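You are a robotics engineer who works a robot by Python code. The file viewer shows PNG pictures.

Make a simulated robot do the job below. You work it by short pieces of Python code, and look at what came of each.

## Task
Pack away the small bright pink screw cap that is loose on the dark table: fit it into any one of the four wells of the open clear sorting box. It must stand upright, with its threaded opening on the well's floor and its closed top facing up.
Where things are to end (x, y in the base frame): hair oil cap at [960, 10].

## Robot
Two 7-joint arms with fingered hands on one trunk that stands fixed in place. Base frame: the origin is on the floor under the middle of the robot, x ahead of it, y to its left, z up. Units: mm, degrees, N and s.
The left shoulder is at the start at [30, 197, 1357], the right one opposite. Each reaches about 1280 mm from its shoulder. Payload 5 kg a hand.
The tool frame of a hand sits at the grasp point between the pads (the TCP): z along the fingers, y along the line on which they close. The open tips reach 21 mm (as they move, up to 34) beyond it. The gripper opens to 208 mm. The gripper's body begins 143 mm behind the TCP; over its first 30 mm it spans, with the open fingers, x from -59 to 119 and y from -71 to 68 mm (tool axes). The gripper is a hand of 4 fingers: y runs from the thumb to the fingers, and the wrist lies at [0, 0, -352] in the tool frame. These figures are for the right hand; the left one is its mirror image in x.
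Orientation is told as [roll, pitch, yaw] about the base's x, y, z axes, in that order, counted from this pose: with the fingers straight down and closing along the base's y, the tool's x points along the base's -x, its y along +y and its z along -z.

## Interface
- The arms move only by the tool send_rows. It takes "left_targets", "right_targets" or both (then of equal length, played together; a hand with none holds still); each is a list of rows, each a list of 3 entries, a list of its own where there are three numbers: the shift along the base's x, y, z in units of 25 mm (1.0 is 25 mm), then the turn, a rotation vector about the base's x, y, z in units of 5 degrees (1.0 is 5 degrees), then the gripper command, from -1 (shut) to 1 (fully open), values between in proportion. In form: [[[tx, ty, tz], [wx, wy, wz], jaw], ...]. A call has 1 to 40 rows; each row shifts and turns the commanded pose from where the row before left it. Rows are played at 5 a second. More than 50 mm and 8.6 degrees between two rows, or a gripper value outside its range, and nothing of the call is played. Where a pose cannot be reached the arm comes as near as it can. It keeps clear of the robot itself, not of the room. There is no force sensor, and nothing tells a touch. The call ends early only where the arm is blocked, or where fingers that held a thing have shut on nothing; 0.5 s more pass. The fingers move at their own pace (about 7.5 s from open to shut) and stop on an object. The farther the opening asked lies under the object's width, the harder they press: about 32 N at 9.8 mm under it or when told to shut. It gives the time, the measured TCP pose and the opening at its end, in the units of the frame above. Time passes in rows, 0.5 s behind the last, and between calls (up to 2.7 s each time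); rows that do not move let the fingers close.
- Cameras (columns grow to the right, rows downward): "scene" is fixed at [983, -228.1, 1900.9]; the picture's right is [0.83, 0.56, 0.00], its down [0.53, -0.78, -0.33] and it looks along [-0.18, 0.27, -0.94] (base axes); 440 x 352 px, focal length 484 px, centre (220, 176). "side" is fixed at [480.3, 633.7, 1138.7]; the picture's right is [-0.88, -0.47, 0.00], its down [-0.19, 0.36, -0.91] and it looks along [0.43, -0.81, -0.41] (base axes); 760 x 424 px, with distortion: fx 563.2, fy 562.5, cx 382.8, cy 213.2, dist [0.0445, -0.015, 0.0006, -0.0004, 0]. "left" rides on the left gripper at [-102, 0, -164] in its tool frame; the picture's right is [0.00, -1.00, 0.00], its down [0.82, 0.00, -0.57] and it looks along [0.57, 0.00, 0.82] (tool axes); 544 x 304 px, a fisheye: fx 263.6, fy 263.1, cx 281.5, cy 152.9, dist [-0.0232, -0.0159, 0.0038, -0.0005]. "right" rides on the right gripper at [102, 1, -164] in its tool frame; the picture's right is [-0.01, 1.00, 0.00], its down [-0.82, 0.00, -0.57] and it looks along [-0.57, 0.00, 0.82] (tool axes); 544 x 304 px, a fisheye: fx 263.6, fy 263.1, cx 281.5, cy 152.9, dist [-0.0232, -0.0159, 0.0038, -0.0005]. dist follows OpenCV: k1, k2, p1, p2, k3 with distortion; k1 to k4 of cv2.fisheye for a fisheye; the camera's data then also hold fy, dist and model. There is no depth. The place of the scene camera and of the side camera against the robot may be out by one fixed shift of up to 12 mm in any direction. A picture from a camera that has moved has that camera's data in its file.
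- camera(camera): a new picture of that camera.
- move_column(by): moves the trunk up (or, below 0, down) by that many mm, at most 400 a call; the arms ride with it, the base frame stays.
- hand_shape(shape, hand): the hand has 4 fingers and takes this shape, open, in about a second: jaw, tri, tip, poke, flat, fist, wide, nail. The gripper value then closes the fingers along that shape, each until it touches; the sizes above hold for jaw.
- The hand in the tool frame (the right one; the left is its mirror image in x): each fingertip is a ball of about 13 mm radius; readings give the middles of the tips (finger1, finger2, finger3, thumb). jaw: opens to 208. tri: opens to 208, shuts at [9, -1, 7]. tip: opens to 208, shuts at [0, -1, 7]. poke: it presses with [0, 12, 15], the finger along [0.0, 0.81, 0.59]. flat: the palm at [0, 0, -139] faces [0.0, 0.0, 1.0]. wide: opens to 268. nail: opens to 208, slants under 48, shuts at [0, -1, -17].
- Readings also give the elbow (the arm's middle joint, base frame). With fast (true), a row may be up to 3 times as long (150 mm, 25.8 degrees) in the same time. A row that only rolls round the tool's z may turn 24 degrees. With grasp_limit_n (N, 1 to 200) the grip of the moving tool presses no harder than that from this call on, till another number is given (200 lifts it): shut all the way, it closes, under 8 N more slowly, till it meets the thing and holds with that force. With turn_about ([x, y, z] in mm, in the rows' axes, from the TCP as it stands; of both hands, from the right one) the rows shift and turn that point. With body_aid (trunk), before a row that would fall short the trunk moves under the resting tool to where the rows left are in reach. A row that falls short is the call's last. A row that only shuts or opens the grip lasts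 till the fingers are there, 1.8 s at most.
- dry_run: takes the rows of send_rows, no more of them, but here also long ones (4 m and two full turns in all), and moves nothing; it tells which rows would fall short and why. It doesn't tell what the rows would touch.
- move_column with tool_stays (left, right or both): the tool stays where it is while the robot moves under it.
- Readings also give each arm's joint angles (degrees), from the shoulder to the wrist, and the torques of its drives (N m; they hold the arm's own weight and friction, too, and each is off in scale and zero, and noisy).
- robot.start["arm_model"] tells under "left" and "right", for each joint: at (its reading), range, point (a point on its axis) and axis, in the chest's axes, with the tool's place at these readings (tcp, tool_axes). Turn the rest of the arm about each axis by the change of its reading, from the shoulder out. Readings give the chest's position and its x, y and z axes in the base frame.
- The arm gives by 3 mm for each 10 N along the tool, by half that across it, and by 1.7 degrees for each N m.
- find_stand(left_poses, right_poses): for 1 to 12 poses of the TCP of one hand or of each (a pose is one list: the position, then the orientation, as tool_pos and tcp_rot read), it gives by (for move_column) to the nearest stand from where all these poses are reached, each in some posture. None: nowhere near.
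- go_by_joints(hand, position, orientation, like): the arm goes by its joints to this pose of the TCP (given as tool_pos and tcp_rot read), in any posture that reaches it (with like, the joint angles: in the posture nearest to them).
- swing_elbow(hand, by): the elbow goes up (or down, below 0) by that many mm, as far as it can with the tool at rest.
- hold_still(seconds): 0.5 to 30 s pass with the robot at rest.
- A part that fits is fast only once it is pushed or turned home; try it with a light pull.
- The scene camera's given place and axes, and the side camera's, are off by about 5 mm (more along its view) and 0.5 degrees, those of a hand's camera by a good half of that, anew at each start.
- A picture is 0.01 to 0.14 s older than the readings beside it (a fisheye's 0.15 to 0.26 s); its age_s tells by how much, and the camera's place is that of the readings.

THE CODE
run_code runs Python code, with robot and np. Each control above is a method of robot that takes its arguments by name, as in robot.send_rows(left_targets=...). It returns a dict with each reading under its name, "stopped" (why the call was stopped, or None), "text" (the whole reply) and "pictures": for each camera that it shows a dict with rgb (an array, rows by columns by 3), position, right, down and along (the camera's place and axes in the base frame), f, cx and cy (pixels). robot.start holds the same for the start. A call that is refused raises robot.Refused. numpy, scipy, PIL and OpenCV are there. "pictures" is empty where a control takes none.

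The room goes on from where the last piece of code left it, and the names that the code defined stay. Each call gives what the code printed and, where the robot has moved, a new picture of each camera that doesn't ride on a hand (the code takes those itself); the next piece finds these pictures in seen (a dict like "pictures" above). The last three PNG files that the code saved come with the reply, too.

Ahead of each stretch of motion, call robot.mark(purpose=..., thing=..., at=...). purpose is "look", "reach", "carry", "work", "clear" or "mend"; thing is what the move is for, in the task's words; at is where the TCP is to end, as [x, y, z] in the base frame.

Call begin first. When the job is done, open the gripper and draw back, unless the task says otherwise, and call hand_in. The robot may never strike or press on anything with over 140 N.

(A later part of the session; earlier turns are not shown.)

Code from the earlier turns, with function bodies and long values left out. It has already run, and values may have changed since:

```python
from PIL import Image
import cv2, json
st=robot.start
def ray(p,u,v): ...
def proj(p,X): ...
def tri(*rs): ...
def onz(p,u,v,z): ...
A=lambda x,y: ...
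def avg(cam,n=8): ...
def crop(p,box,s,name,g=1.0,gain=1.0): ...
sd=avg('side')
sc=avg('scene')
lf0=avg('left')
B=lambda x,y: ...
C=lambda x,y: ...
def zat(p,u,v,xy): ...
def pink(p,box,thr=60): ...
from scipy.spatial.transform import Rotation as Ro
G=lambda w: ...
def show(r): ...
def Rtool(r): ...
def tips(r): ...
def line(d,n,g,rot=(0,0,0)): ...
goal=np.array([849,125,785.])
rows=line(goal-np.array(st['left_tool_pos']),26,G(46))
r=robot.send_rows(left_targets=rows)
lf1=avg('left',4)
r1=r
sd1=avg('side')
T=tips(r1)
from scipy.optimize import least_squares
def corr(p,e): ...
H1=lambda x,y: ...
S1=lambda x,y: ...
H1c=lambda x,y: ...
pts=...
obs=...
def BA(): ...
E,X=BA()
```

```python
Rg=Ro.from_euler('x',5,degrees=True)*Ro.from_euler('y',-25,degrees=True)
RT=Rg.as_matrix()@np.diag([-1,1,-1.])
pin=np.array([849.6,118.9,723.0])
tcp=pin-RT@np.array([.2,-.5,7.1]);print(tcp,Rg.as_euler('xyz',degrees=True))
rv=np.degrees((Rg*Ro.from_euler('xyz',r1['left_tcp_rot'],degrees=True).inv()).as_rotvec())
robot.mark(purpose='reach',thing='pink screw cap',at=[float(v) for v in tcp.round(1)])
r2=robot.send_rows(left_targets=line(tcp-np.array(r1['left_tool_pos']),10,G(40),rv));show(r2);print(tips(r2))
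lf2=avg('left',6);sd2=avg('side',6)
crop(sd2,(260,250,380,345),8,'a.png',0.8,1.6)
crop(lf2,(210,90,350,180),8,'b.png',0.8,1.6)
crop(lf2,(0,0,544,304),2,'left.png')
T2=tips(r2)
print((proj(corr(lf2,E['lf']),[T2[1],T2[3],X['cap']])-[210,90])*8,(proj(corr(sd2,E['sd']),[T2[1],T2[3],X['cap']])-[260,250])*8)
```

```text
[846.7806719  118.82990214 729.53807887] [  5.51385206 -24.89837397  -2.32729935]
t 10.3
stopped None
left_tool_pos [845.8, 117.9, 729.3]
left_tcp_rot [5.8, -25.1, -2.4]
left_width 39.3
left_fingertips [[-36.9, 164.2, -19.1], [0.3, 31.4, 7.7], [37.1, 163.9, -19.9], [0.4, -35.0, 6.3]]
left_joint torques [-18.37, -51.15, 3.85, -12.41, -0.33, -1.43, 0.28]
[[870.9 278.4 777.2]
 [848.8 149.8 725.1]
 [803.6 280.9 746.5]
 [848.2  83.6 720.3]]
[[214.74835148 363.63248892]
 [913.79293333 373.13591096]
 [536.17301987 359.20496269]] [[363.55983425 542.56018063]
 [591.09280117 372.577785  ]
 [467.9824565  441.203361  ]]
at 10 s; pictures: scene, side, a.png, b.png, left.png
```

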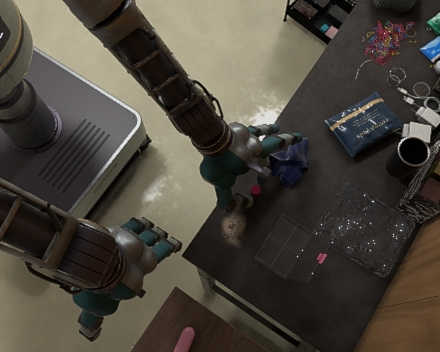

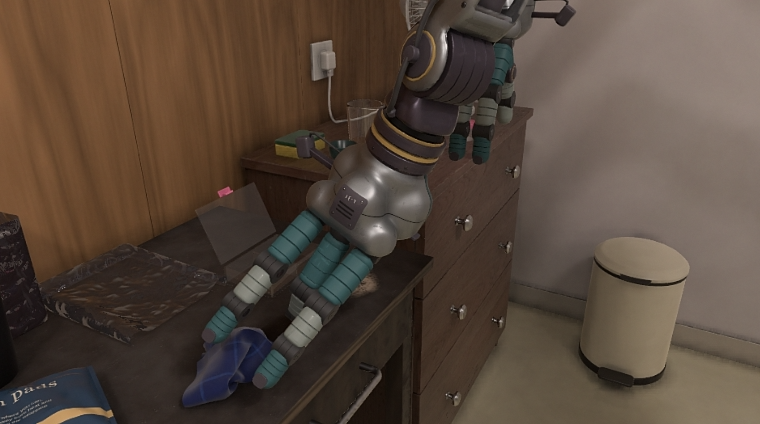

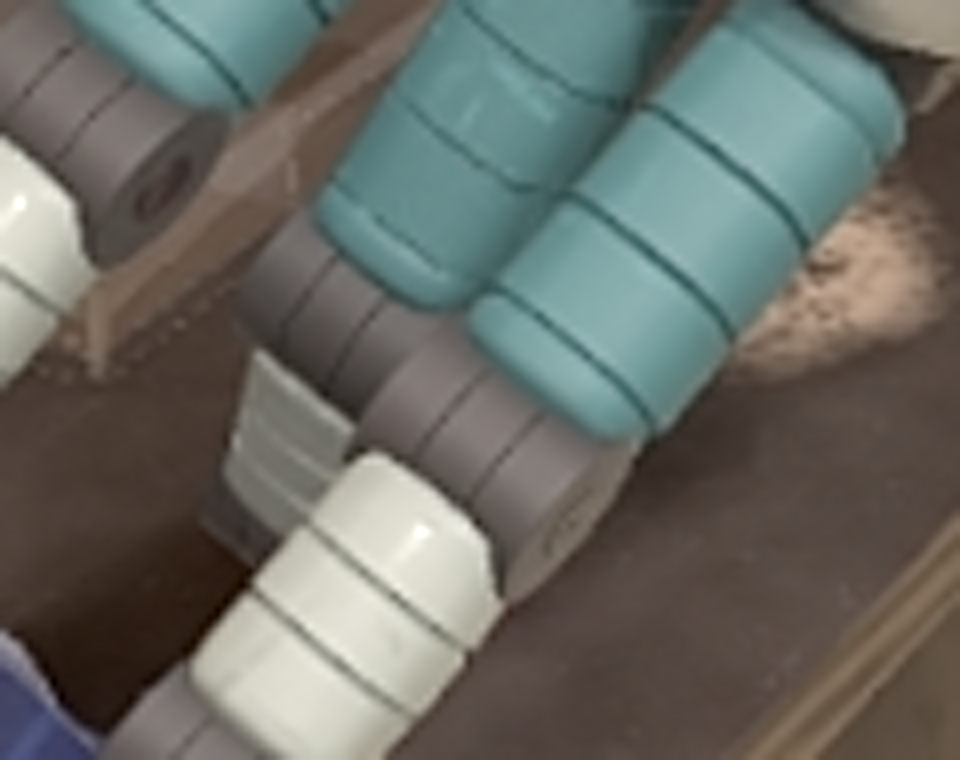

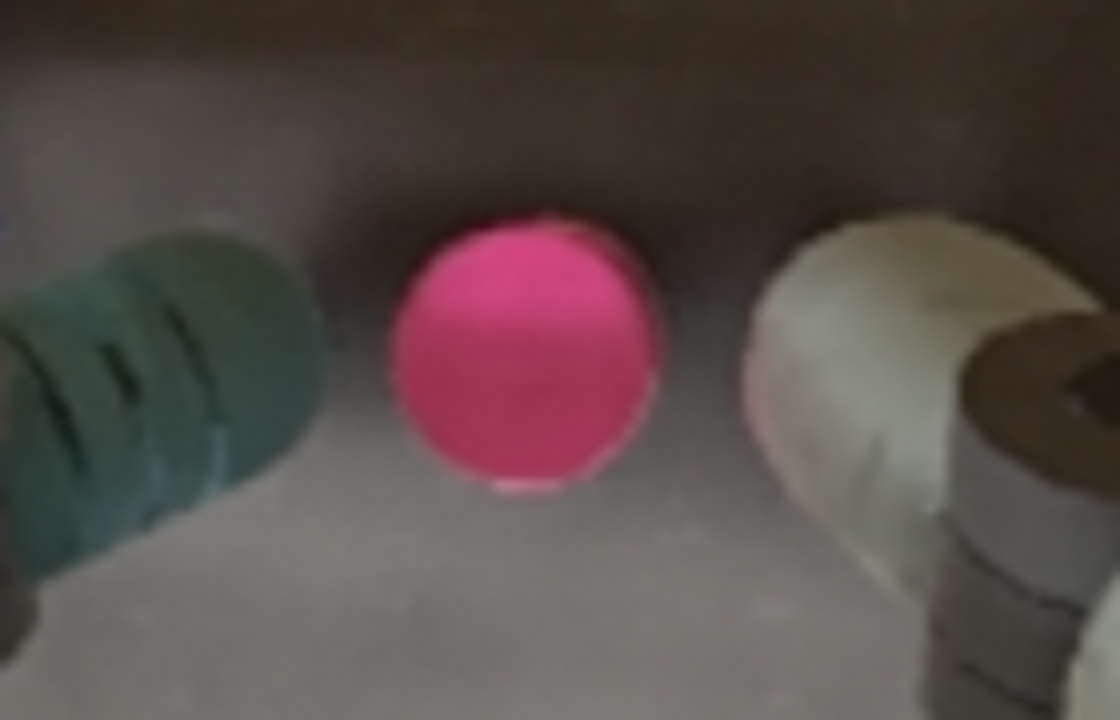

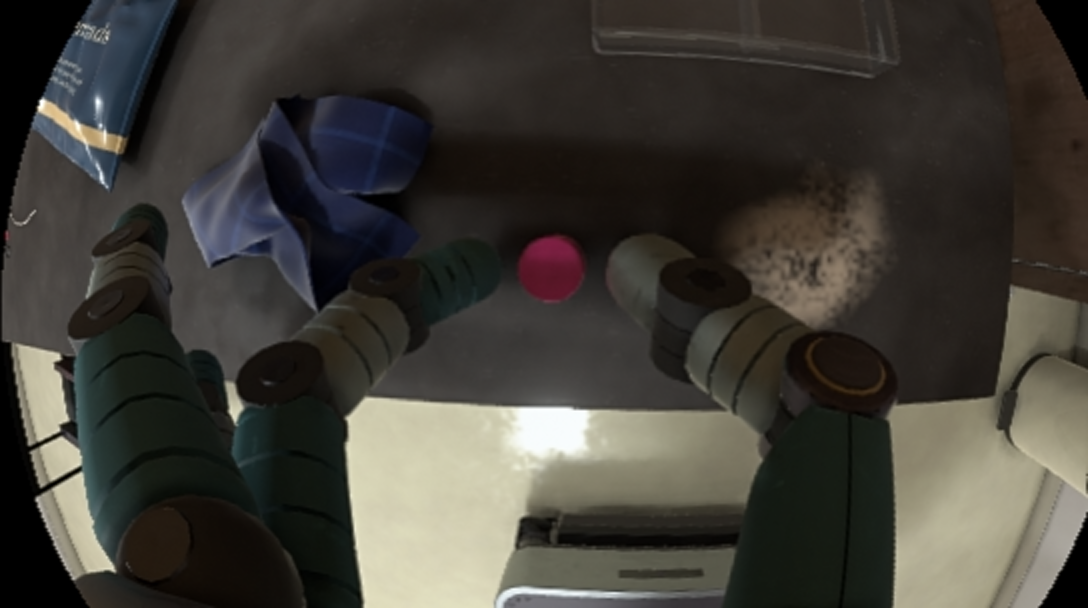

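```python
robot.mark(purpose='reach',thing='pink screw cap',at=[846.8,118.3,728.5])
rows=line([1,.4,-.8],2,-1)+[[[0,0,0],[0,0,0],-1]]*4
r3=robot.send_rows(left_targets=rows,grasp_limit_n=6);show(r3);print(tips(r3))
lf3=avg('left',6)
crop(lf3,(210,90,350,180),8,'b.png',0.8,1.6)
```

```text
t 12.7
stopped None
left_tool_pos [846.6, 118.6, 727.3]
left_tcp_rot [5.8, -25.0, -2.5]
left_width 21.5
left_fingertips [[-37.8, 145.5, -4.8], [0.1, 22.0, 8.2], [36.7, 145.5, -5.2], [0.2, -26.4, 5.7]]
left_joint torques [-19.43, -52.88, 3.16, -13.46, -0.28, -1.97, 0.39]
[[878.9 261.6 760.9]
 [850.  141.2 721.9]
 [811.3 264.5 729.8]
 [848.8  92.8 719.7]]
at 13 s; pictures: scene, side, b.png
```

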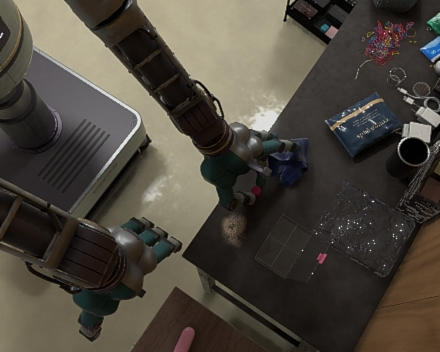

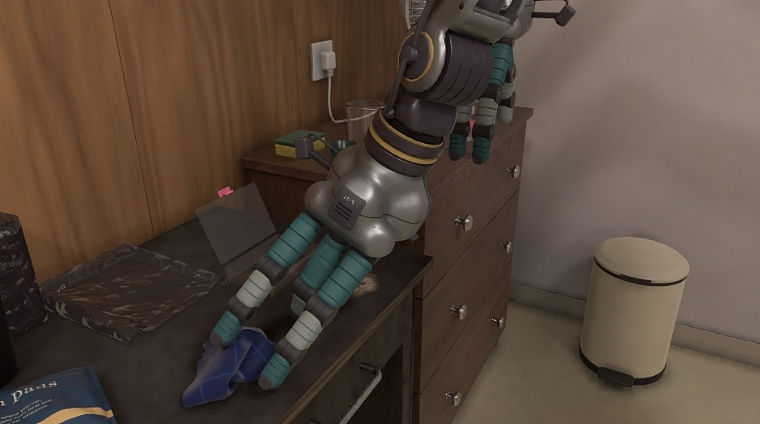

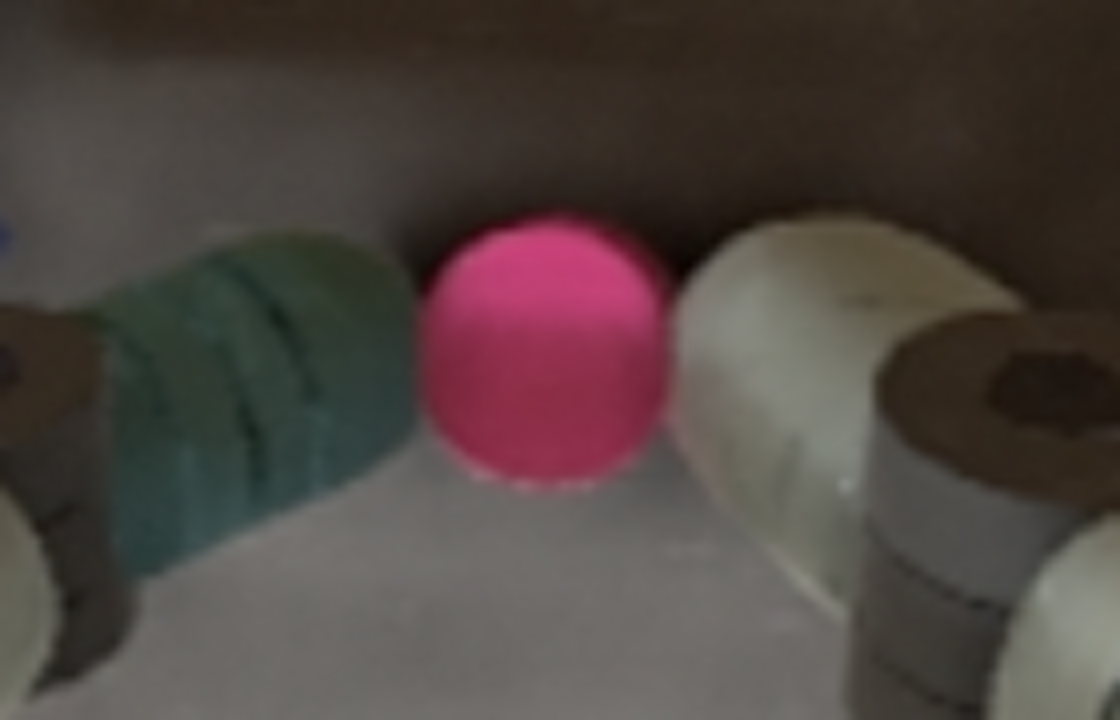

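```python
def bez(Pc,n,g):
    Pc=np.array(Pc,float);from math import comb
    t=np.linspace(0,1,400);m=len(Pc)-1
    c=sum(comb(m,i)*(t**i*(1-t)**(m-i))[:,None]*Pc[i] for i in range(m+1))
    L=np.r_[0,np.cumsum(np.linalg.norm(np.diff(c,axis=0),axis=1))]
    s=np.linspace(0,1,n+1);s=s*s*(3-2*s)*L[-1]
    q=np.stack([np.interp(s,L,c[:,k]) for k in range(3)],1)
    return [[list(d/25),[0,0,0],float(g)] for d in np.diff(q,axis=0)],q
d=np.array([113.2,-97,38])
rows,q=bez([[0,0,0],[0,0,50],[0,0,70],[d[0],d[1],70],d],20,-1);print(q.round(0))
robot.mark(purpose='carry',thing='pink screw cap',at=[960,22,739])
r4=robot.send_rows(left_targets=rows);show(r4);print(tips(r4))
lf4=avg('left',8);sd4=avg('side',6)
crop(sd4,(200,190,350,310),7,'a.png',0.8,1.6)
crop(lf4,(190,55,370,185),6,'b.png',0.8,2.2)
crop(lf4,(0,0,544,304),2,'left.png')
```

```text
[[  0.   0.   0.]
 [  0.  -0.   1.]
 [  0.  -0.   5.]
 [  0.  -0.  12.]
 [  1.  -1.  20.]
 [  2.  -2.  30.]
 [  6.  -6.  41.]
 [ 14. -12.  49.]
 [ 23. -20.  55.]
 [ 34. -29.  58.]
 [ 45. -38.  60.]
 [ 56. -48.  61.]
 [ 67. -57.  61.]
 [ 77. -66.  60.]
 [ 87. -75.  58.]
 [ 96. -82.  55.]
 [103. -88.  52.]
 [109. -93.  48.]
 [112. -96.  43.]
 [113. -97.  39.]
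 [113. -97.  38.]]
t 17.6
stopped None
left_tool_pos [960.4, 22.9, 764.9]
left_tcp_rot [5.6, -25.1, -2.3]
left_width 21.5
left_fingertips [[-37.8, 145.5, -4.8], [0.1, 22.0, 8.2], [36.7, 145.5, -5.2], [0.2, -26.4, 5.7]]
left_joint torques [-21.55, -61.91, 5.09, -20.26, -1.0, -2.09, 0.36]
[[992.4 166.1 798.1]
 [963.8  45.5 759.4]
 [924.8 168.7 766.9]
 [962.7  -2.9 757.3]]
at 18 s; pictures: scene, side, a.png, b.png, left.png
```

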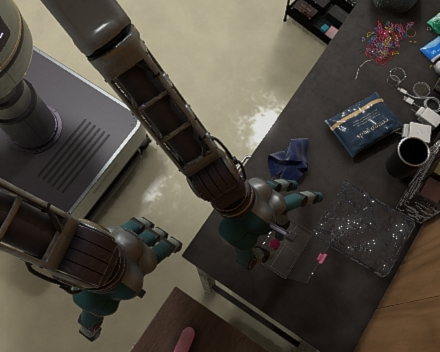

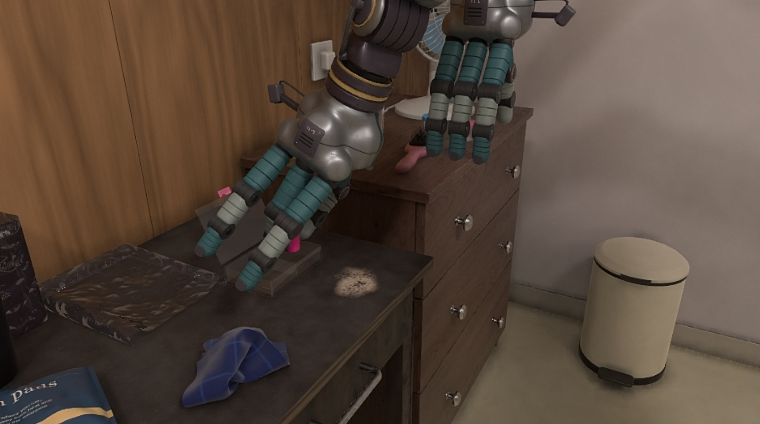

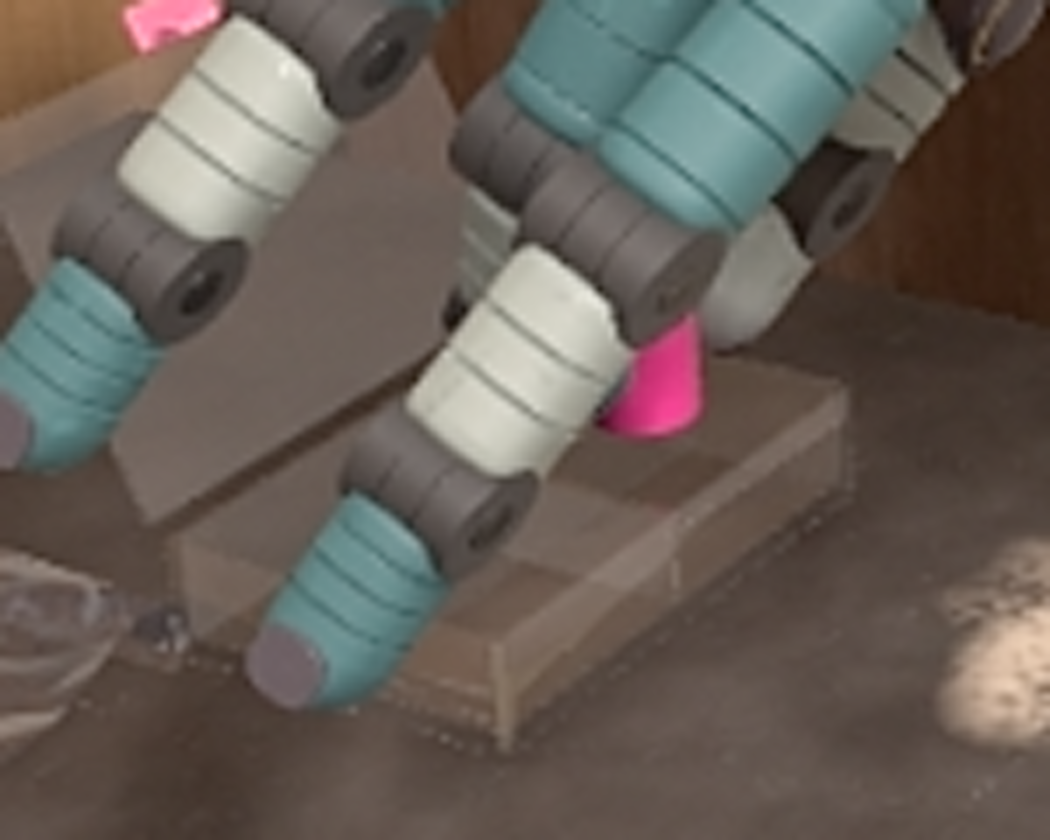

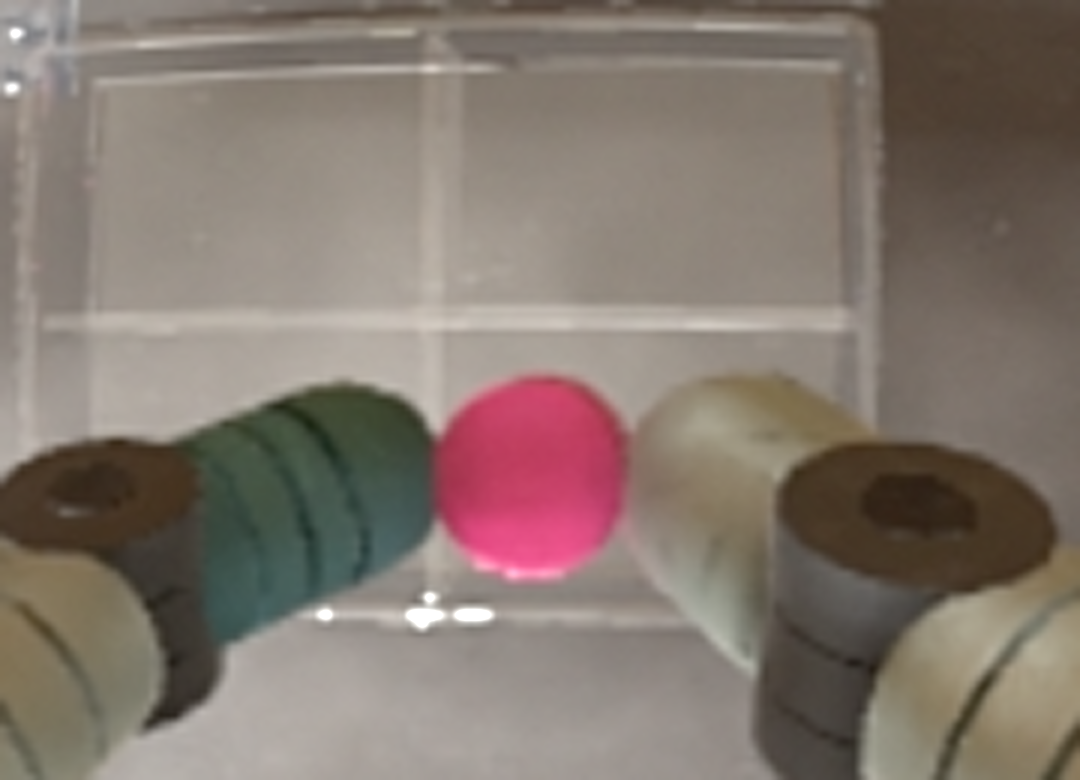

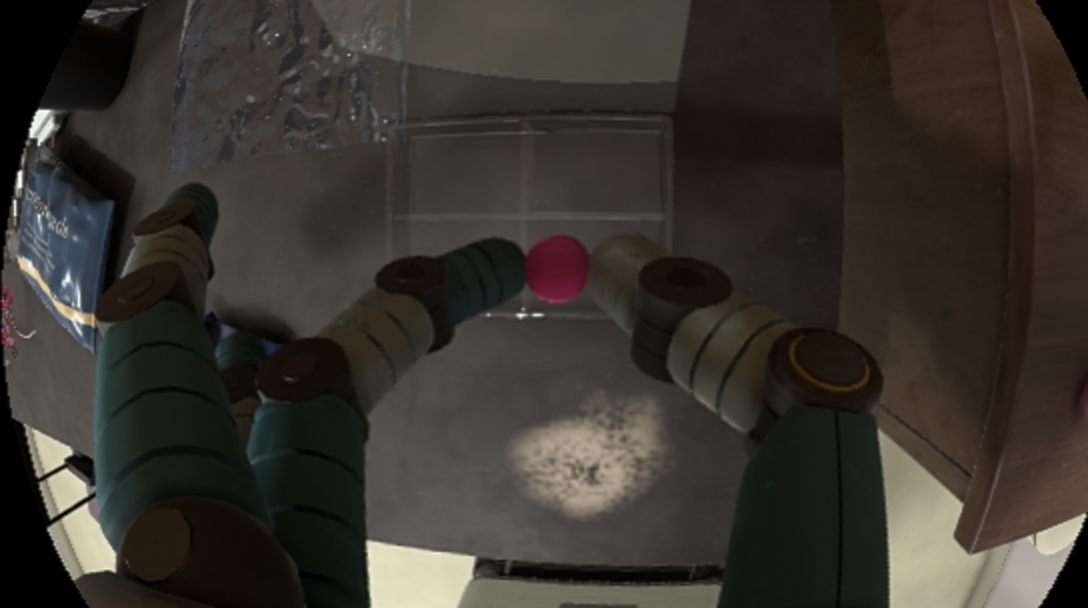

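```python
H4=lambda x,y:(190+x/6,55+y/6)
H2=lambda x,y:(210+x/8,90+y/8)
T4=tips(r4)
obs+=[('lf',lf4,'cross',H4(427,319),.4),('lf',lf4,'fr',H4(868,22),.6),('lf',lf4,'fl',H4(27,55),1.),('lf',lf2,'cap',H2(522,358),.3),
('lf',lf2,T2[1],H2(197,365),.7),('lf',lf2,T2[3],H2(897,372),.7),('lf',lf2,'nl',(598/2,52/2),.8),('lf',lf2,'nr',(872/2,77/2),.8)]
E,X=BA()
c4=corr(lf4,E['lf']);s4=corr(sd4,E['sd'])
ztop=X['cap'][2]+r4['left_tool_pos'][2]-r3['left_tool_pos'][2]
print('cap top',onz(c4,*H4(529,477),ztop), onz(c4,*H4(529,376),ztop),onz(c4,*H4(529,578),ztop))
print('cap bottom side',onz(s4,200+650/7,190+411/7,ztop-25))
print('divider top',onz(c4,*H4(427,319),725),onz(c4,*H4(429,598),725),'right wall',onz(c4,*H4(862,320),728),onz(c4,*H4(875,320),728),'near wall',onz(c4,*H4(560,614),728))
print('floor',zat(c4,*H4(836,68),X['fr'][:2]+[-1,1]),zat(c4,*H4(98,82),X['fl'][:2]+[-1,-1]))
print('cloth',tri(ray(corr(lf1,E['lf']),448/2,72/2),ray(corr(lf2,E['lf']),432/2,123/2),ray(s4,285,343)))
a=cv2.resize(np.clip(sd4['rgb'][225:275,265:325]*1.8,0,255).astype(np.uint8),None,fx=16,fy=16,interpolation=cv2.INTER_CUBIC)
ct=onz(c4,*H4(529,477),ztop)
th=np.linspace(0,2*np.pi,40)
for dz in (0,-25):
    for u,v in (proj(s4,ct+np.stack([12.3*np.cos(th),12.3*np.sin(th),th*0+dz],1))-[265,225])*16: cv2.circle(a,(int(u),int(v)),2,(0,255,0),-1)
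Image.fromarray(a).save('a.png')
```

```text
cost 205.61075877295457
[[-2.28  2.24  0.98 -0.25 -0.28 -0.09]
 [-2.65 -9.04 -5.19 -0.54  0.12 -1.08]
 [ 5.44 -2.28 -2.88 -0.37 -0.19 -0.25]]
cap [849.6 119.1 724.8] [0.3 0.3 0.6]
nl [940.  102.1 721.9] [0.6 0.5 0.9]
nr [941.2 -24.1 721.9] [0.6 0.7 0.9]
fr [1029.4  -25.4  722. ] [0.6 0.6 0.9]
fl [1026.9  104.4  722.2] [0.8 0.8 0.9]
cross [983.7  40.2 720.9] [0.4 0.5 1.2]
tc [ 788.  -121.7  699.4] [1.2 1.8 1.9]
[ 0.9  0.4 -0.9 -0.7  0.1  1.6 -2.4 -1.2 -1.7  0.9  1.2  2.3 -1.   3.9
  1.1 -1.   1.2  1.9 -8.4  1.1  1.2  2.4  0.5 -0.8  0.3 -0.2 -1.1  1.3
 -1.1 -1.7 -0.5  0.  -1.1  0.2 -0.  -1.4  0.7  0.6 -1.8 -1.2 -0.5 -0.2
 -2.1  1.1  0.1 -0.8  0.7 -1.8  0.6 -0.7 -1.   1.   2.   0.8  1.9  1.
  2.5 -0.1  0.5  1.1  0.3 -6.9 12.  -4.7]
cap top [963.9  20.4 762.4] [976.6  20.5 762.4] [951.   20.3 762.4]
cap bottom side [958.2  27.7 737.4]
divider top [983.5  39.7 725. ] [941.   39.4 725. ] right wall [984.4 -24.6 728. ] [984.5 -26.6 728. ] near wall [939.6  19.1 728. ]
floor [1028.4  -24.3  685.4] [1026.2  103.3  698.3]
cloth (array([900.4, 172.4, 683.9]), [11.5, 16.5, 27.6])
at 18 s; pictures: a.png
```

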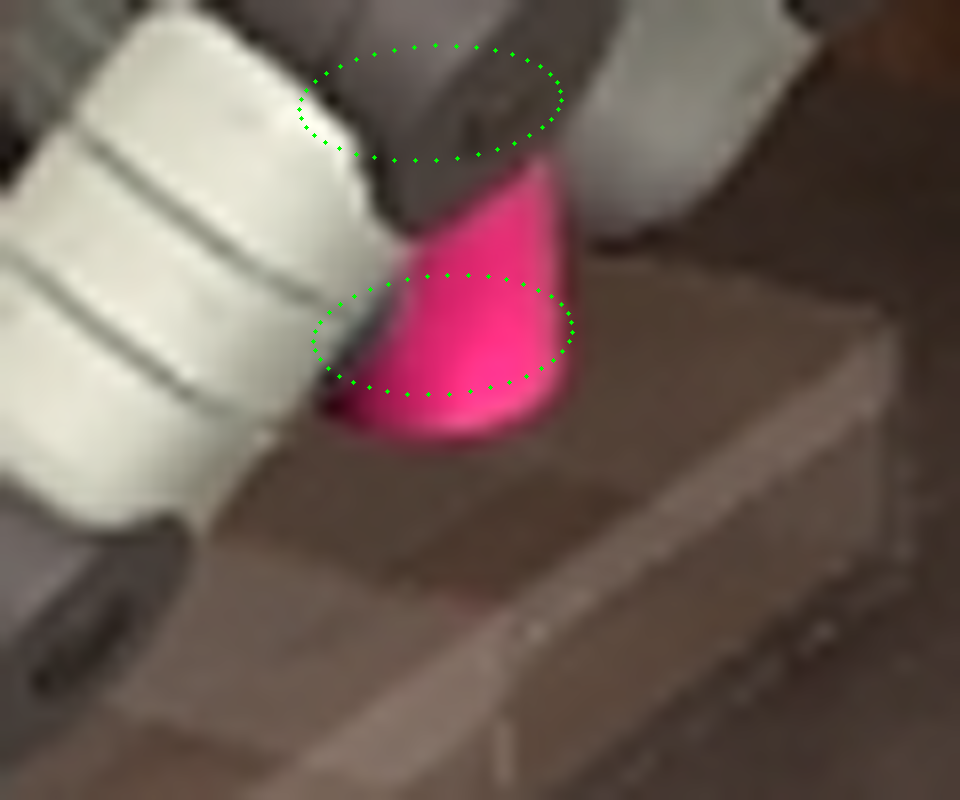

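```python
obs=obs[:-2]
E,X=BA()
c4=corr(lf4,E['lf']);s4=corr(sd4,E['sd']);s0=corr(sd,E['sd'])
ztop=X['cap'][2]+r4['left_tool_pos'][2]-r3['left_tool_pos'][2]
ct=onz(c4,*H4(529,477),ztop);print('cap top',ct)
print('divider top',onz(c4,*H4(427,319),725),onz(c4,*H4(429,598),725),'right wall',onz(c4,*H4(862,320),728),onz(c4,*H4(875,320),728),'near wall',onz(c4,*H4(560,614),728))
print('foot',zat(s0,*B(497,622),X['nl'][:2]),zat(s0,*B(892,325),X['nr'][:2]),'cap foot',zat(s0,*B(871,810),X['cap'][:2]),'floor',zat(s0,*B(548,228),X['fr'][:2]),zat(s0,*B(692,432),[942,39]))
a=cv2.resize(np.clip(sd4['rgb'][225:275,265:325]*1.8,0,255).astype(np.uint8),None,fx=16,fy=16,interpolation=cv2.INTER_CUBIC)
for dz in (0,-25):
    for u,v in (proj(s4,ct+np.stack([12.3*np.cos(th),12.3*np.sin(th),th*0+dz],1))-[265,225])*16: cv2.circle(a,(int(u),int(v)),2,(0,255,0),-1)
Image.fromarray(a).save('a.png')
crop(lf2,(280,0,460,50),6,'b.png',0.8,2)
# distal joints in the hand's plane -> slant of the last links
R4=Rtool(r4);p4=np.array(r4['left_tool_pos'])
for n,uv,xo in (('finger joint',H4(90,487),-16),('thumb joint',H4(918,503),-18)):
    o,dv=ray(c4,*uv);o_=R4.T@(o-p4);d_=R4.T@dv;q=o_+d_*(xo-o_[0])/d_[0];q[0]=0;print(n,q.round(1),(p4+R4@q).round(1))
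print(T4)
```

```text
cost 20.675536885494527
[[-2.31  2.45  3.32 -0.22 -0.26  0.02]
 [-1.69  2.19 -5.56  0.36  0.16 -0.17]
 [ 4.64 -0.54  0.63  0.09 -0.01  0.11]]
cap [849.7 118.9 726.7] [0.3 0.3 0.6]
nl [940.9 101.9 728.7] [0.6 0.5 1. ]
nr [941.4 -25.5 728.6] [0.7 0.8 1. ]
fr [1027.3  -24.9  728.7] [0.6 0.6 1. ]
fl [1026.2  102.1  728.7] [0.8 0.8 1. ]
cross [983.4  39.  726.2] [0.4 0.5 1.2]
tc [ 787.5 -120.1  701.3] [1.2 1.8 1.9]
[ 0.6  0.4 -0.1  0.1  0.8  0.1 -2.6  0.3 -0.4  0.3 -0.2 -0.3 -0.2  0.1
  1.  -0.1  0.8 -0.4 -0.   0.1  0.9  1.   0.4  0.1 -0.   0.1  0.   0.2
 -1.3 -1.2 -0.5  0.  -1.1 -0.1 -0.3 -0.8  0.5  0.3 -1.1 -0.7 -1.6 -0.3
 -0.8  0.2 -0.   0.8  0.1 -0.1  0.3 -0.7 -0.3  0.4  0.  -0.   1.8  0.1
  1.6 -0.3  1.6  0.2]
cap top [963.7  20.2 764.3]
divider top [983.2  39.3 725. ] [941.4  39.2 725. ] right wall [983.7 -24.2 728. ] [983.7 -26.1 728. ] near wall [939.9  19.2 728. ]
foot [941.4 102.4 701.6] [942.  -25.1 700.6] cap foot [850.1 119.2 701.4] floor [1027.8  -24.5  702. ] [943.5  40.2 708.5]
finger joint [  0.   44.8 -21.8] [951.   65.7 788.5]
thumb joint [  0.  -43.2 -28.4] [948.4 -22.4 786.7]
[[992.4 166.1 798.1]
 [963.8  45.5 759.4]
 [924.8 168.7 766.9]
 [962.7  -2.9 757.3]]
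at 18 s; pictures: a.png, b.png
```

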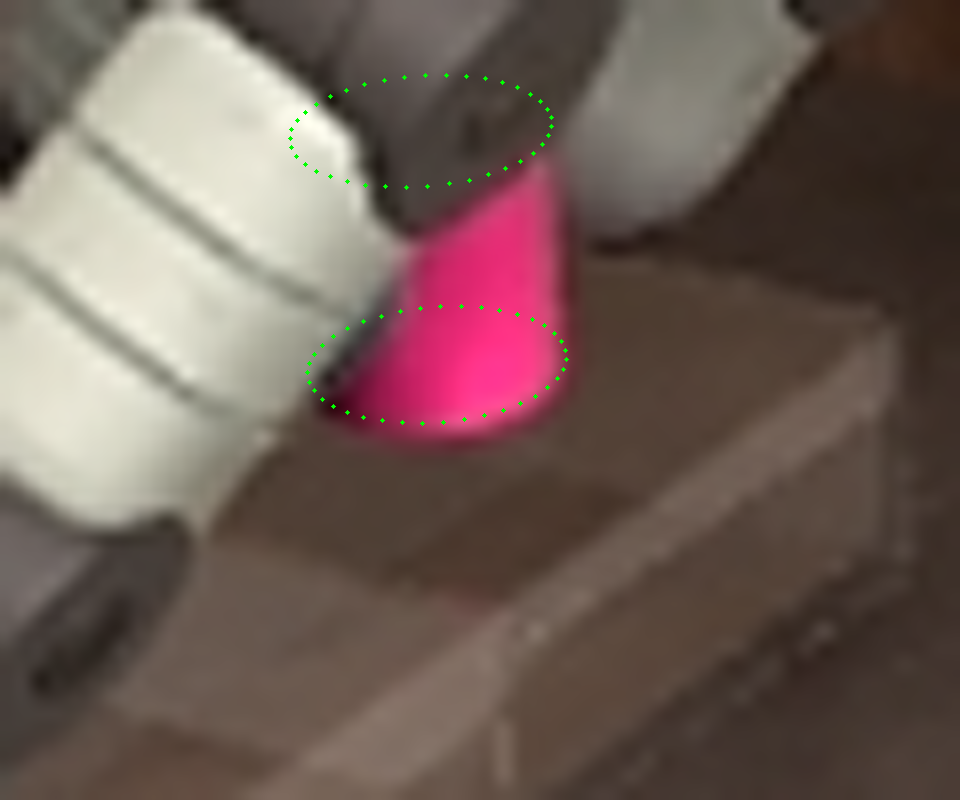

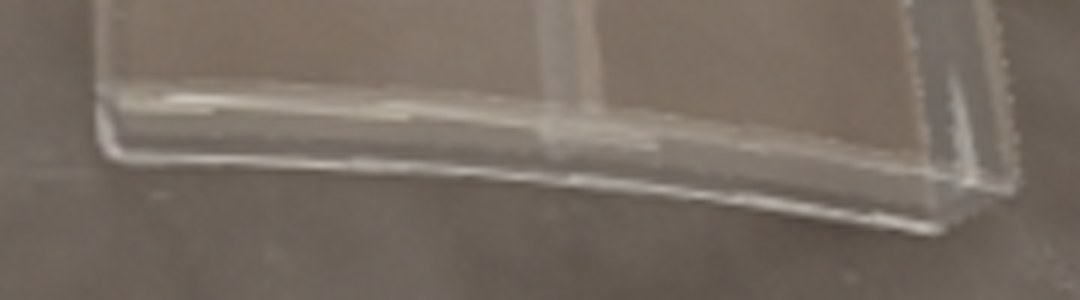

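```python
print('cloth corner',tri(ray(corr(lf1,E['lf']),448/2,72/2),ray(corr(lf2,E['lf']),432/2,123/2)),proj(s4,[911,174,705]))
robot.mark(purpose='carry',thing='pink screw cap',at=[959.2,24.7,742.5])
r5=robot.send_rows(left_targets=line([-1.2,1.8,-22.2],8,-1));show(r5);print(tips(r5))
lf5=avg('left',8);sd5=avg('side',6)
crop(sd5,(200,190,350,310),7,'a.png',0.8,1.6)
crop(lf5,(190,55,370,185),6,'b.png',0.8,2.2)
c5=corr(lf5,E['lf'])
print((proj(c5,[X['cross'],X['fr']])-[190,55])*6)
```

```text
cloth corner (array([911.6, 174.6, 699.9]), [0.1, 0.1]) [[255.95468816 327.76900955]]
t 19.5
stopped None
left_tool_pos [957.9, 23.9, 744.2]
left_tcp_rot [5.6, -25.1, -2.3]
left_width 21.5
left_fingertips [[-37.8, 145.5, -4.8], [0.1, 22.0, 8.2], [36.7, 145.5, -5.2], [0.2, -26.4, 5.7]]
left_joint torques [-22.02, -63.19, 4.9, -19.65, -1.1, -2.15, 0.37]
[[989.9 167.1 777.4]
 [961.3  46.5 738.7]
 [922.3 169.7 746.2]
 [960.2  -1.9 736.6]]
[[422.34955422 318.16041626]
 [906.78503015  -3.63392228]]
at 20 s; pictures: scene, side, a.png, b.png
```

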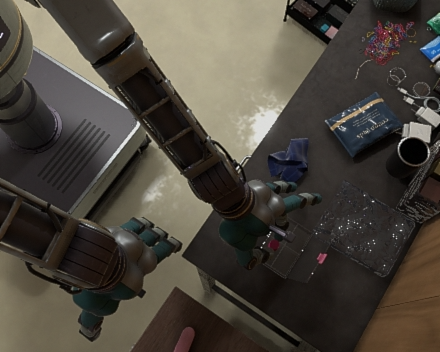

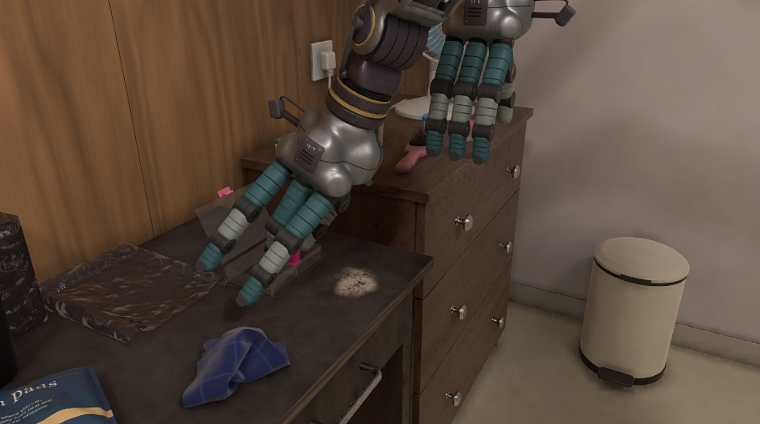

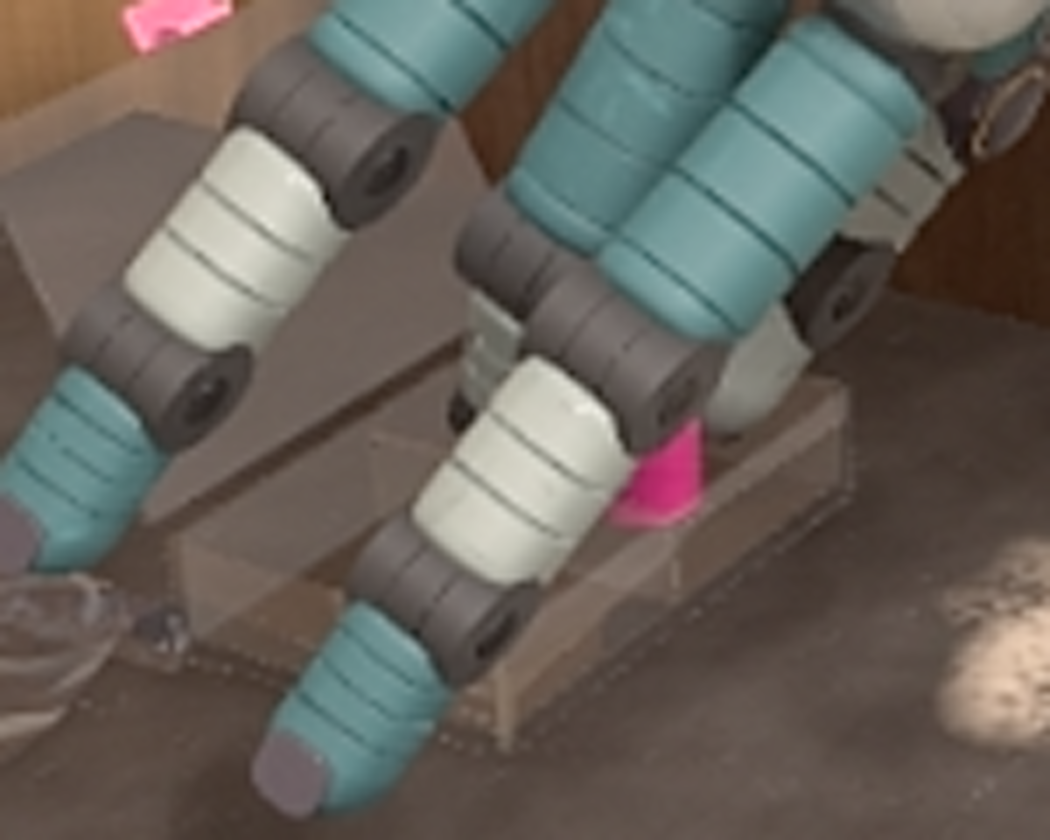

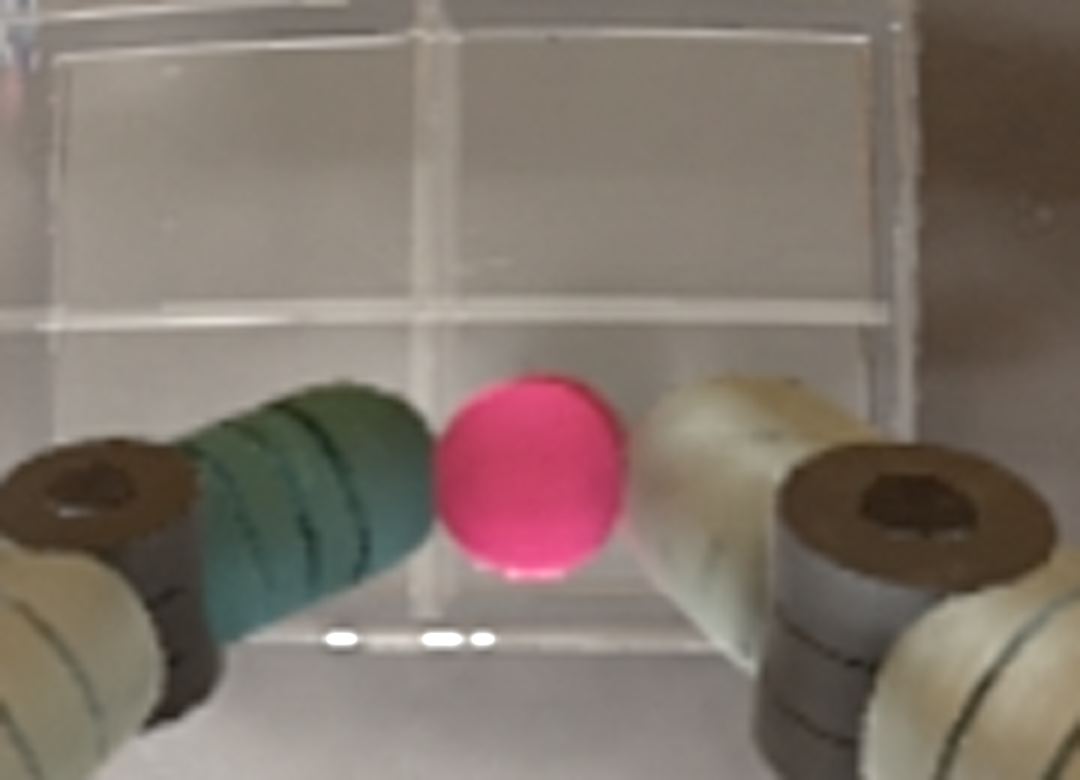

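```python
robot.mark(purpose='carry',thing='pink screw cap',at=[958.6,24.7,741.2])
r6=robot.send_rows(left_targets=line([.5,.8,-2.8],3,-1));show(r6);print(tips(r6))
lf6=avg('left',4)
def pk(p):
    a=np.asarray(p['rgb'],float)[100:170,240:320];m=(a[...,0]-a[...,1])>35
    y,x=np.nonzero(m);return np.array([x.mean()+240,y.mean()+100,m.sum()])
print(pk(lf5),pk(lf6))
if np.abs(pk(lf5)-pk(lf6))[:2].max()<1.5 and not r6['stopped']:
    robot.mark(purpose='clear',thing='pink screw cap',at=[958.6,24.7,741.2])
    r7=robot.send_rows(left_targets=[[[0,0,0],[0,0,0],G(31)]]);show(r7);print(tips(r7))
lf7=avg('left',8);sd7=avg('side',6)
crop(sd7,(200,190,350,310),7,'a.png',0.8,1.6)
crop(lf7,(190,55,370,185),6,'b.png',0.8,2.2)
```

```text
t 20.3
stopped None
left_tool_pos [959.8, 26.3, 738.5]
left_tcp_rot [5.6, -25.1, -2.3]
left_width 21.5
left_fingertips [[-37.8, 145.5, -4.8], [0.1, 22.0, 8.2], [36.7, 145.5, -5.2], [0.2, -26.4, 5.7]]
left_joint torques [-22.15, -62.01, 5.79, -19.43, -0.89, -1.94, 0.38]
[[9.918e+02 1.695e+02 7.717e+02]
 [9.632e+02 4.890e+01 7.330e+02]
 [9.242e+02 1.721e+02 7.405e+02]
 [9.621e+02 5.000e-01 7.309e+02]]
[278.06973995 134.13002364 846.        ] [277.97478992 134.03721489 833.        ]
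t 21.8
stopped None
left_tool_pos [959.6, 26.2, 738.3]
left_tcp_rot [5.6, -25.1, -2.3]
left_width 29.8
left_fingertips [[-37.3, 162.4, -17.9], [-0.5, 28.8, 8.5], [37.2, 162.5, -17.5], [-0.7, -31.2, 6.3]]
left_joint torques [-21.54, -62.88, 5.67, -19.99, -1.04, -2.06, 0.32]
[[985.5 185.2 784.6]
 [963.6  55.6 733.4]
 [918.3 188.  752.7]
 [963.   -4.4 730.2]]
at 22 s; pictures: scene, side, a.png, b.png
```

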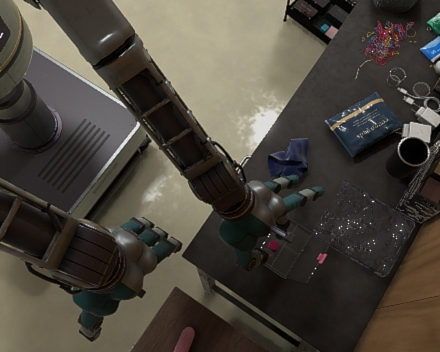

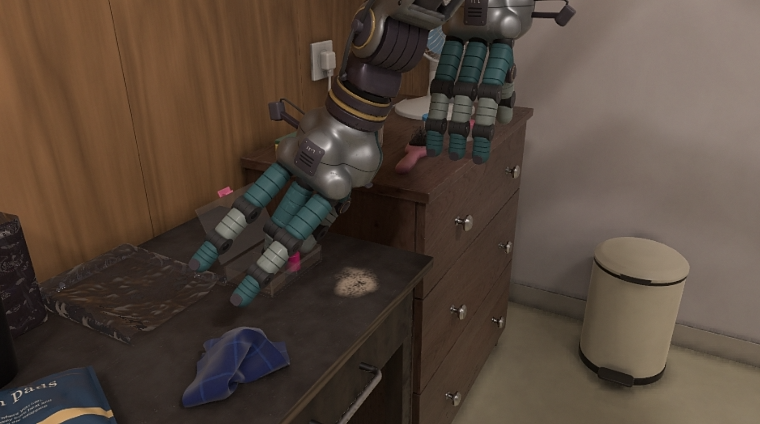

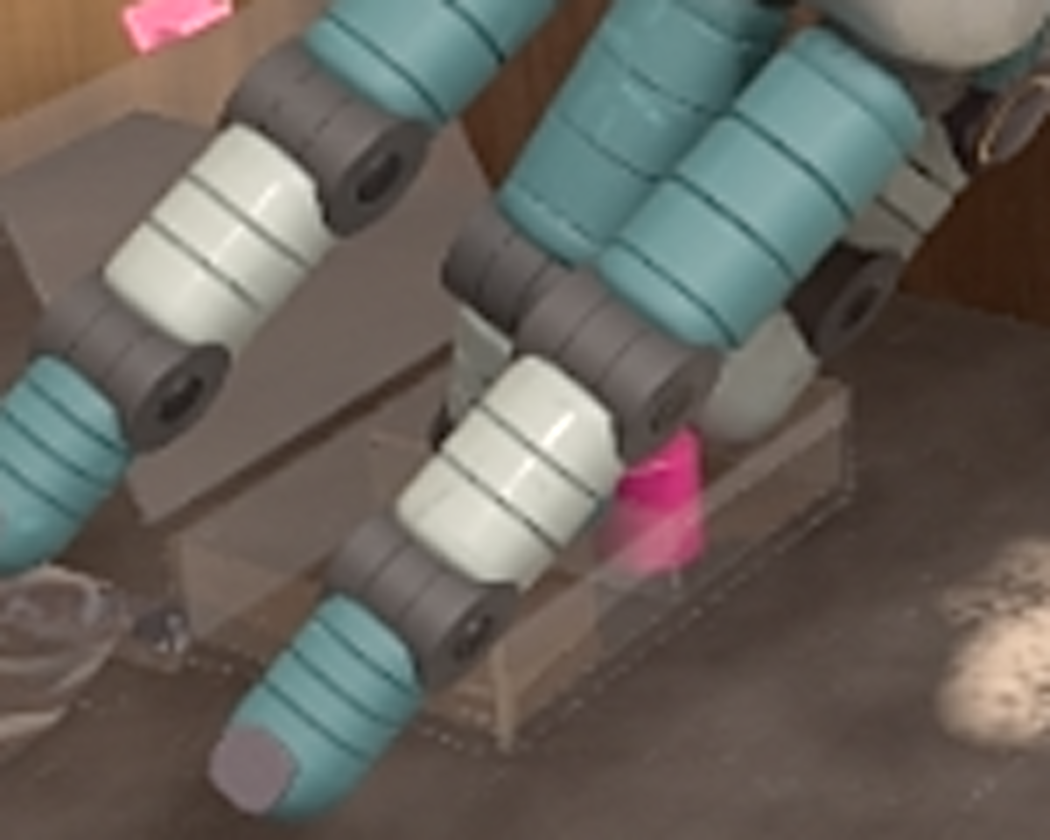

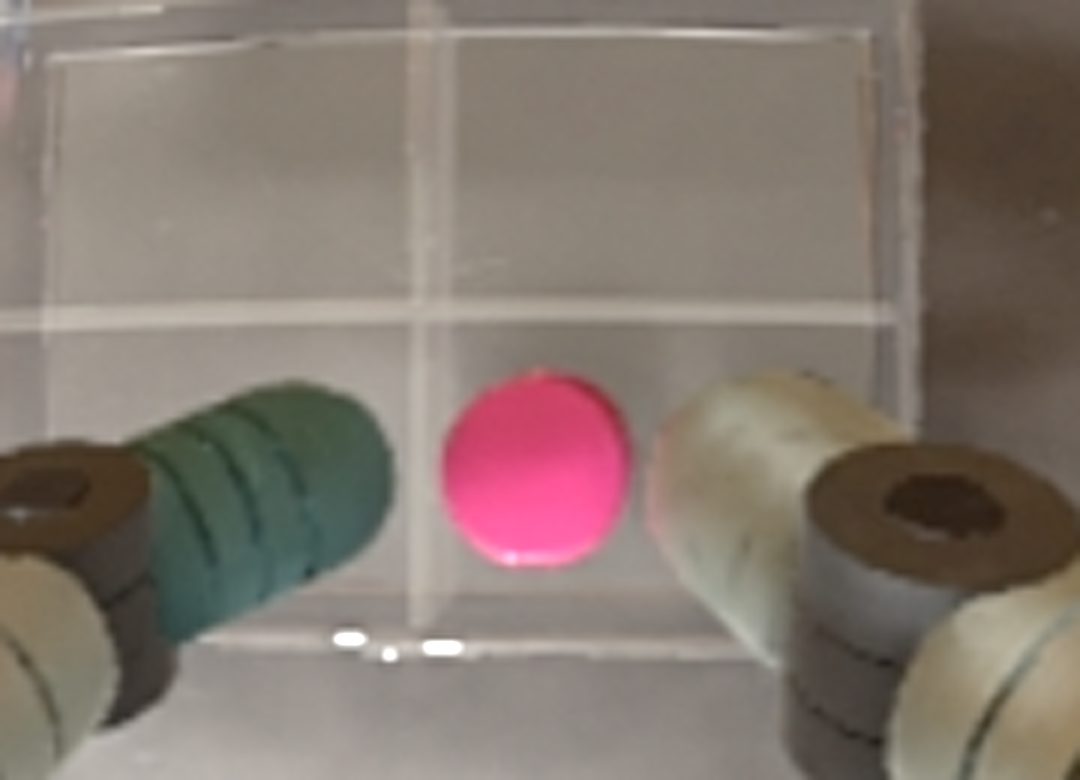

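```python
rows,q=bez([[0,0,0],[0,0,70],[0,0,120],[-90,90,145]],20,G(31))
for i,row in enumerate(rows):
    if q[i][2]>35: row[2]=1.0
robot.mark(purpose='clear',thing='pink screw cap',at=[870,116,884])
r8=robot.send_rows(left_targets=rows);show(r8)
sd8=avg('side',8);sc8=avg('scene',8);lf8=avg('left',4)
crop(sd8,(210,220,340,335),8,'a.png',0.8,2)
crop(sc8,(240,175,330,290),8,'b.png',0.8,2)
crop(lf8,(270,10,410,110),7,'c.png',0.8,2)
```

```text
t 26.1
stopped None
left_tool_pos [869.4, 116.0, 886.6]
left_tcp_rot [5.5, -25.1, -2.4]
left_width 208.0
left_fingertips [[-36.7, 164.1, -19.2], [0.4, 117.0, 7.0], [37.1, 164.7, -19.0], [-0.4, -120.5, 6.0]]
left_joint torques [-19.62, -53.57, 5.93, -17.25, -0.64, -2.29, 0.3]
at 26 s; pictures: scene, side, a.png, b.png, c.png
```

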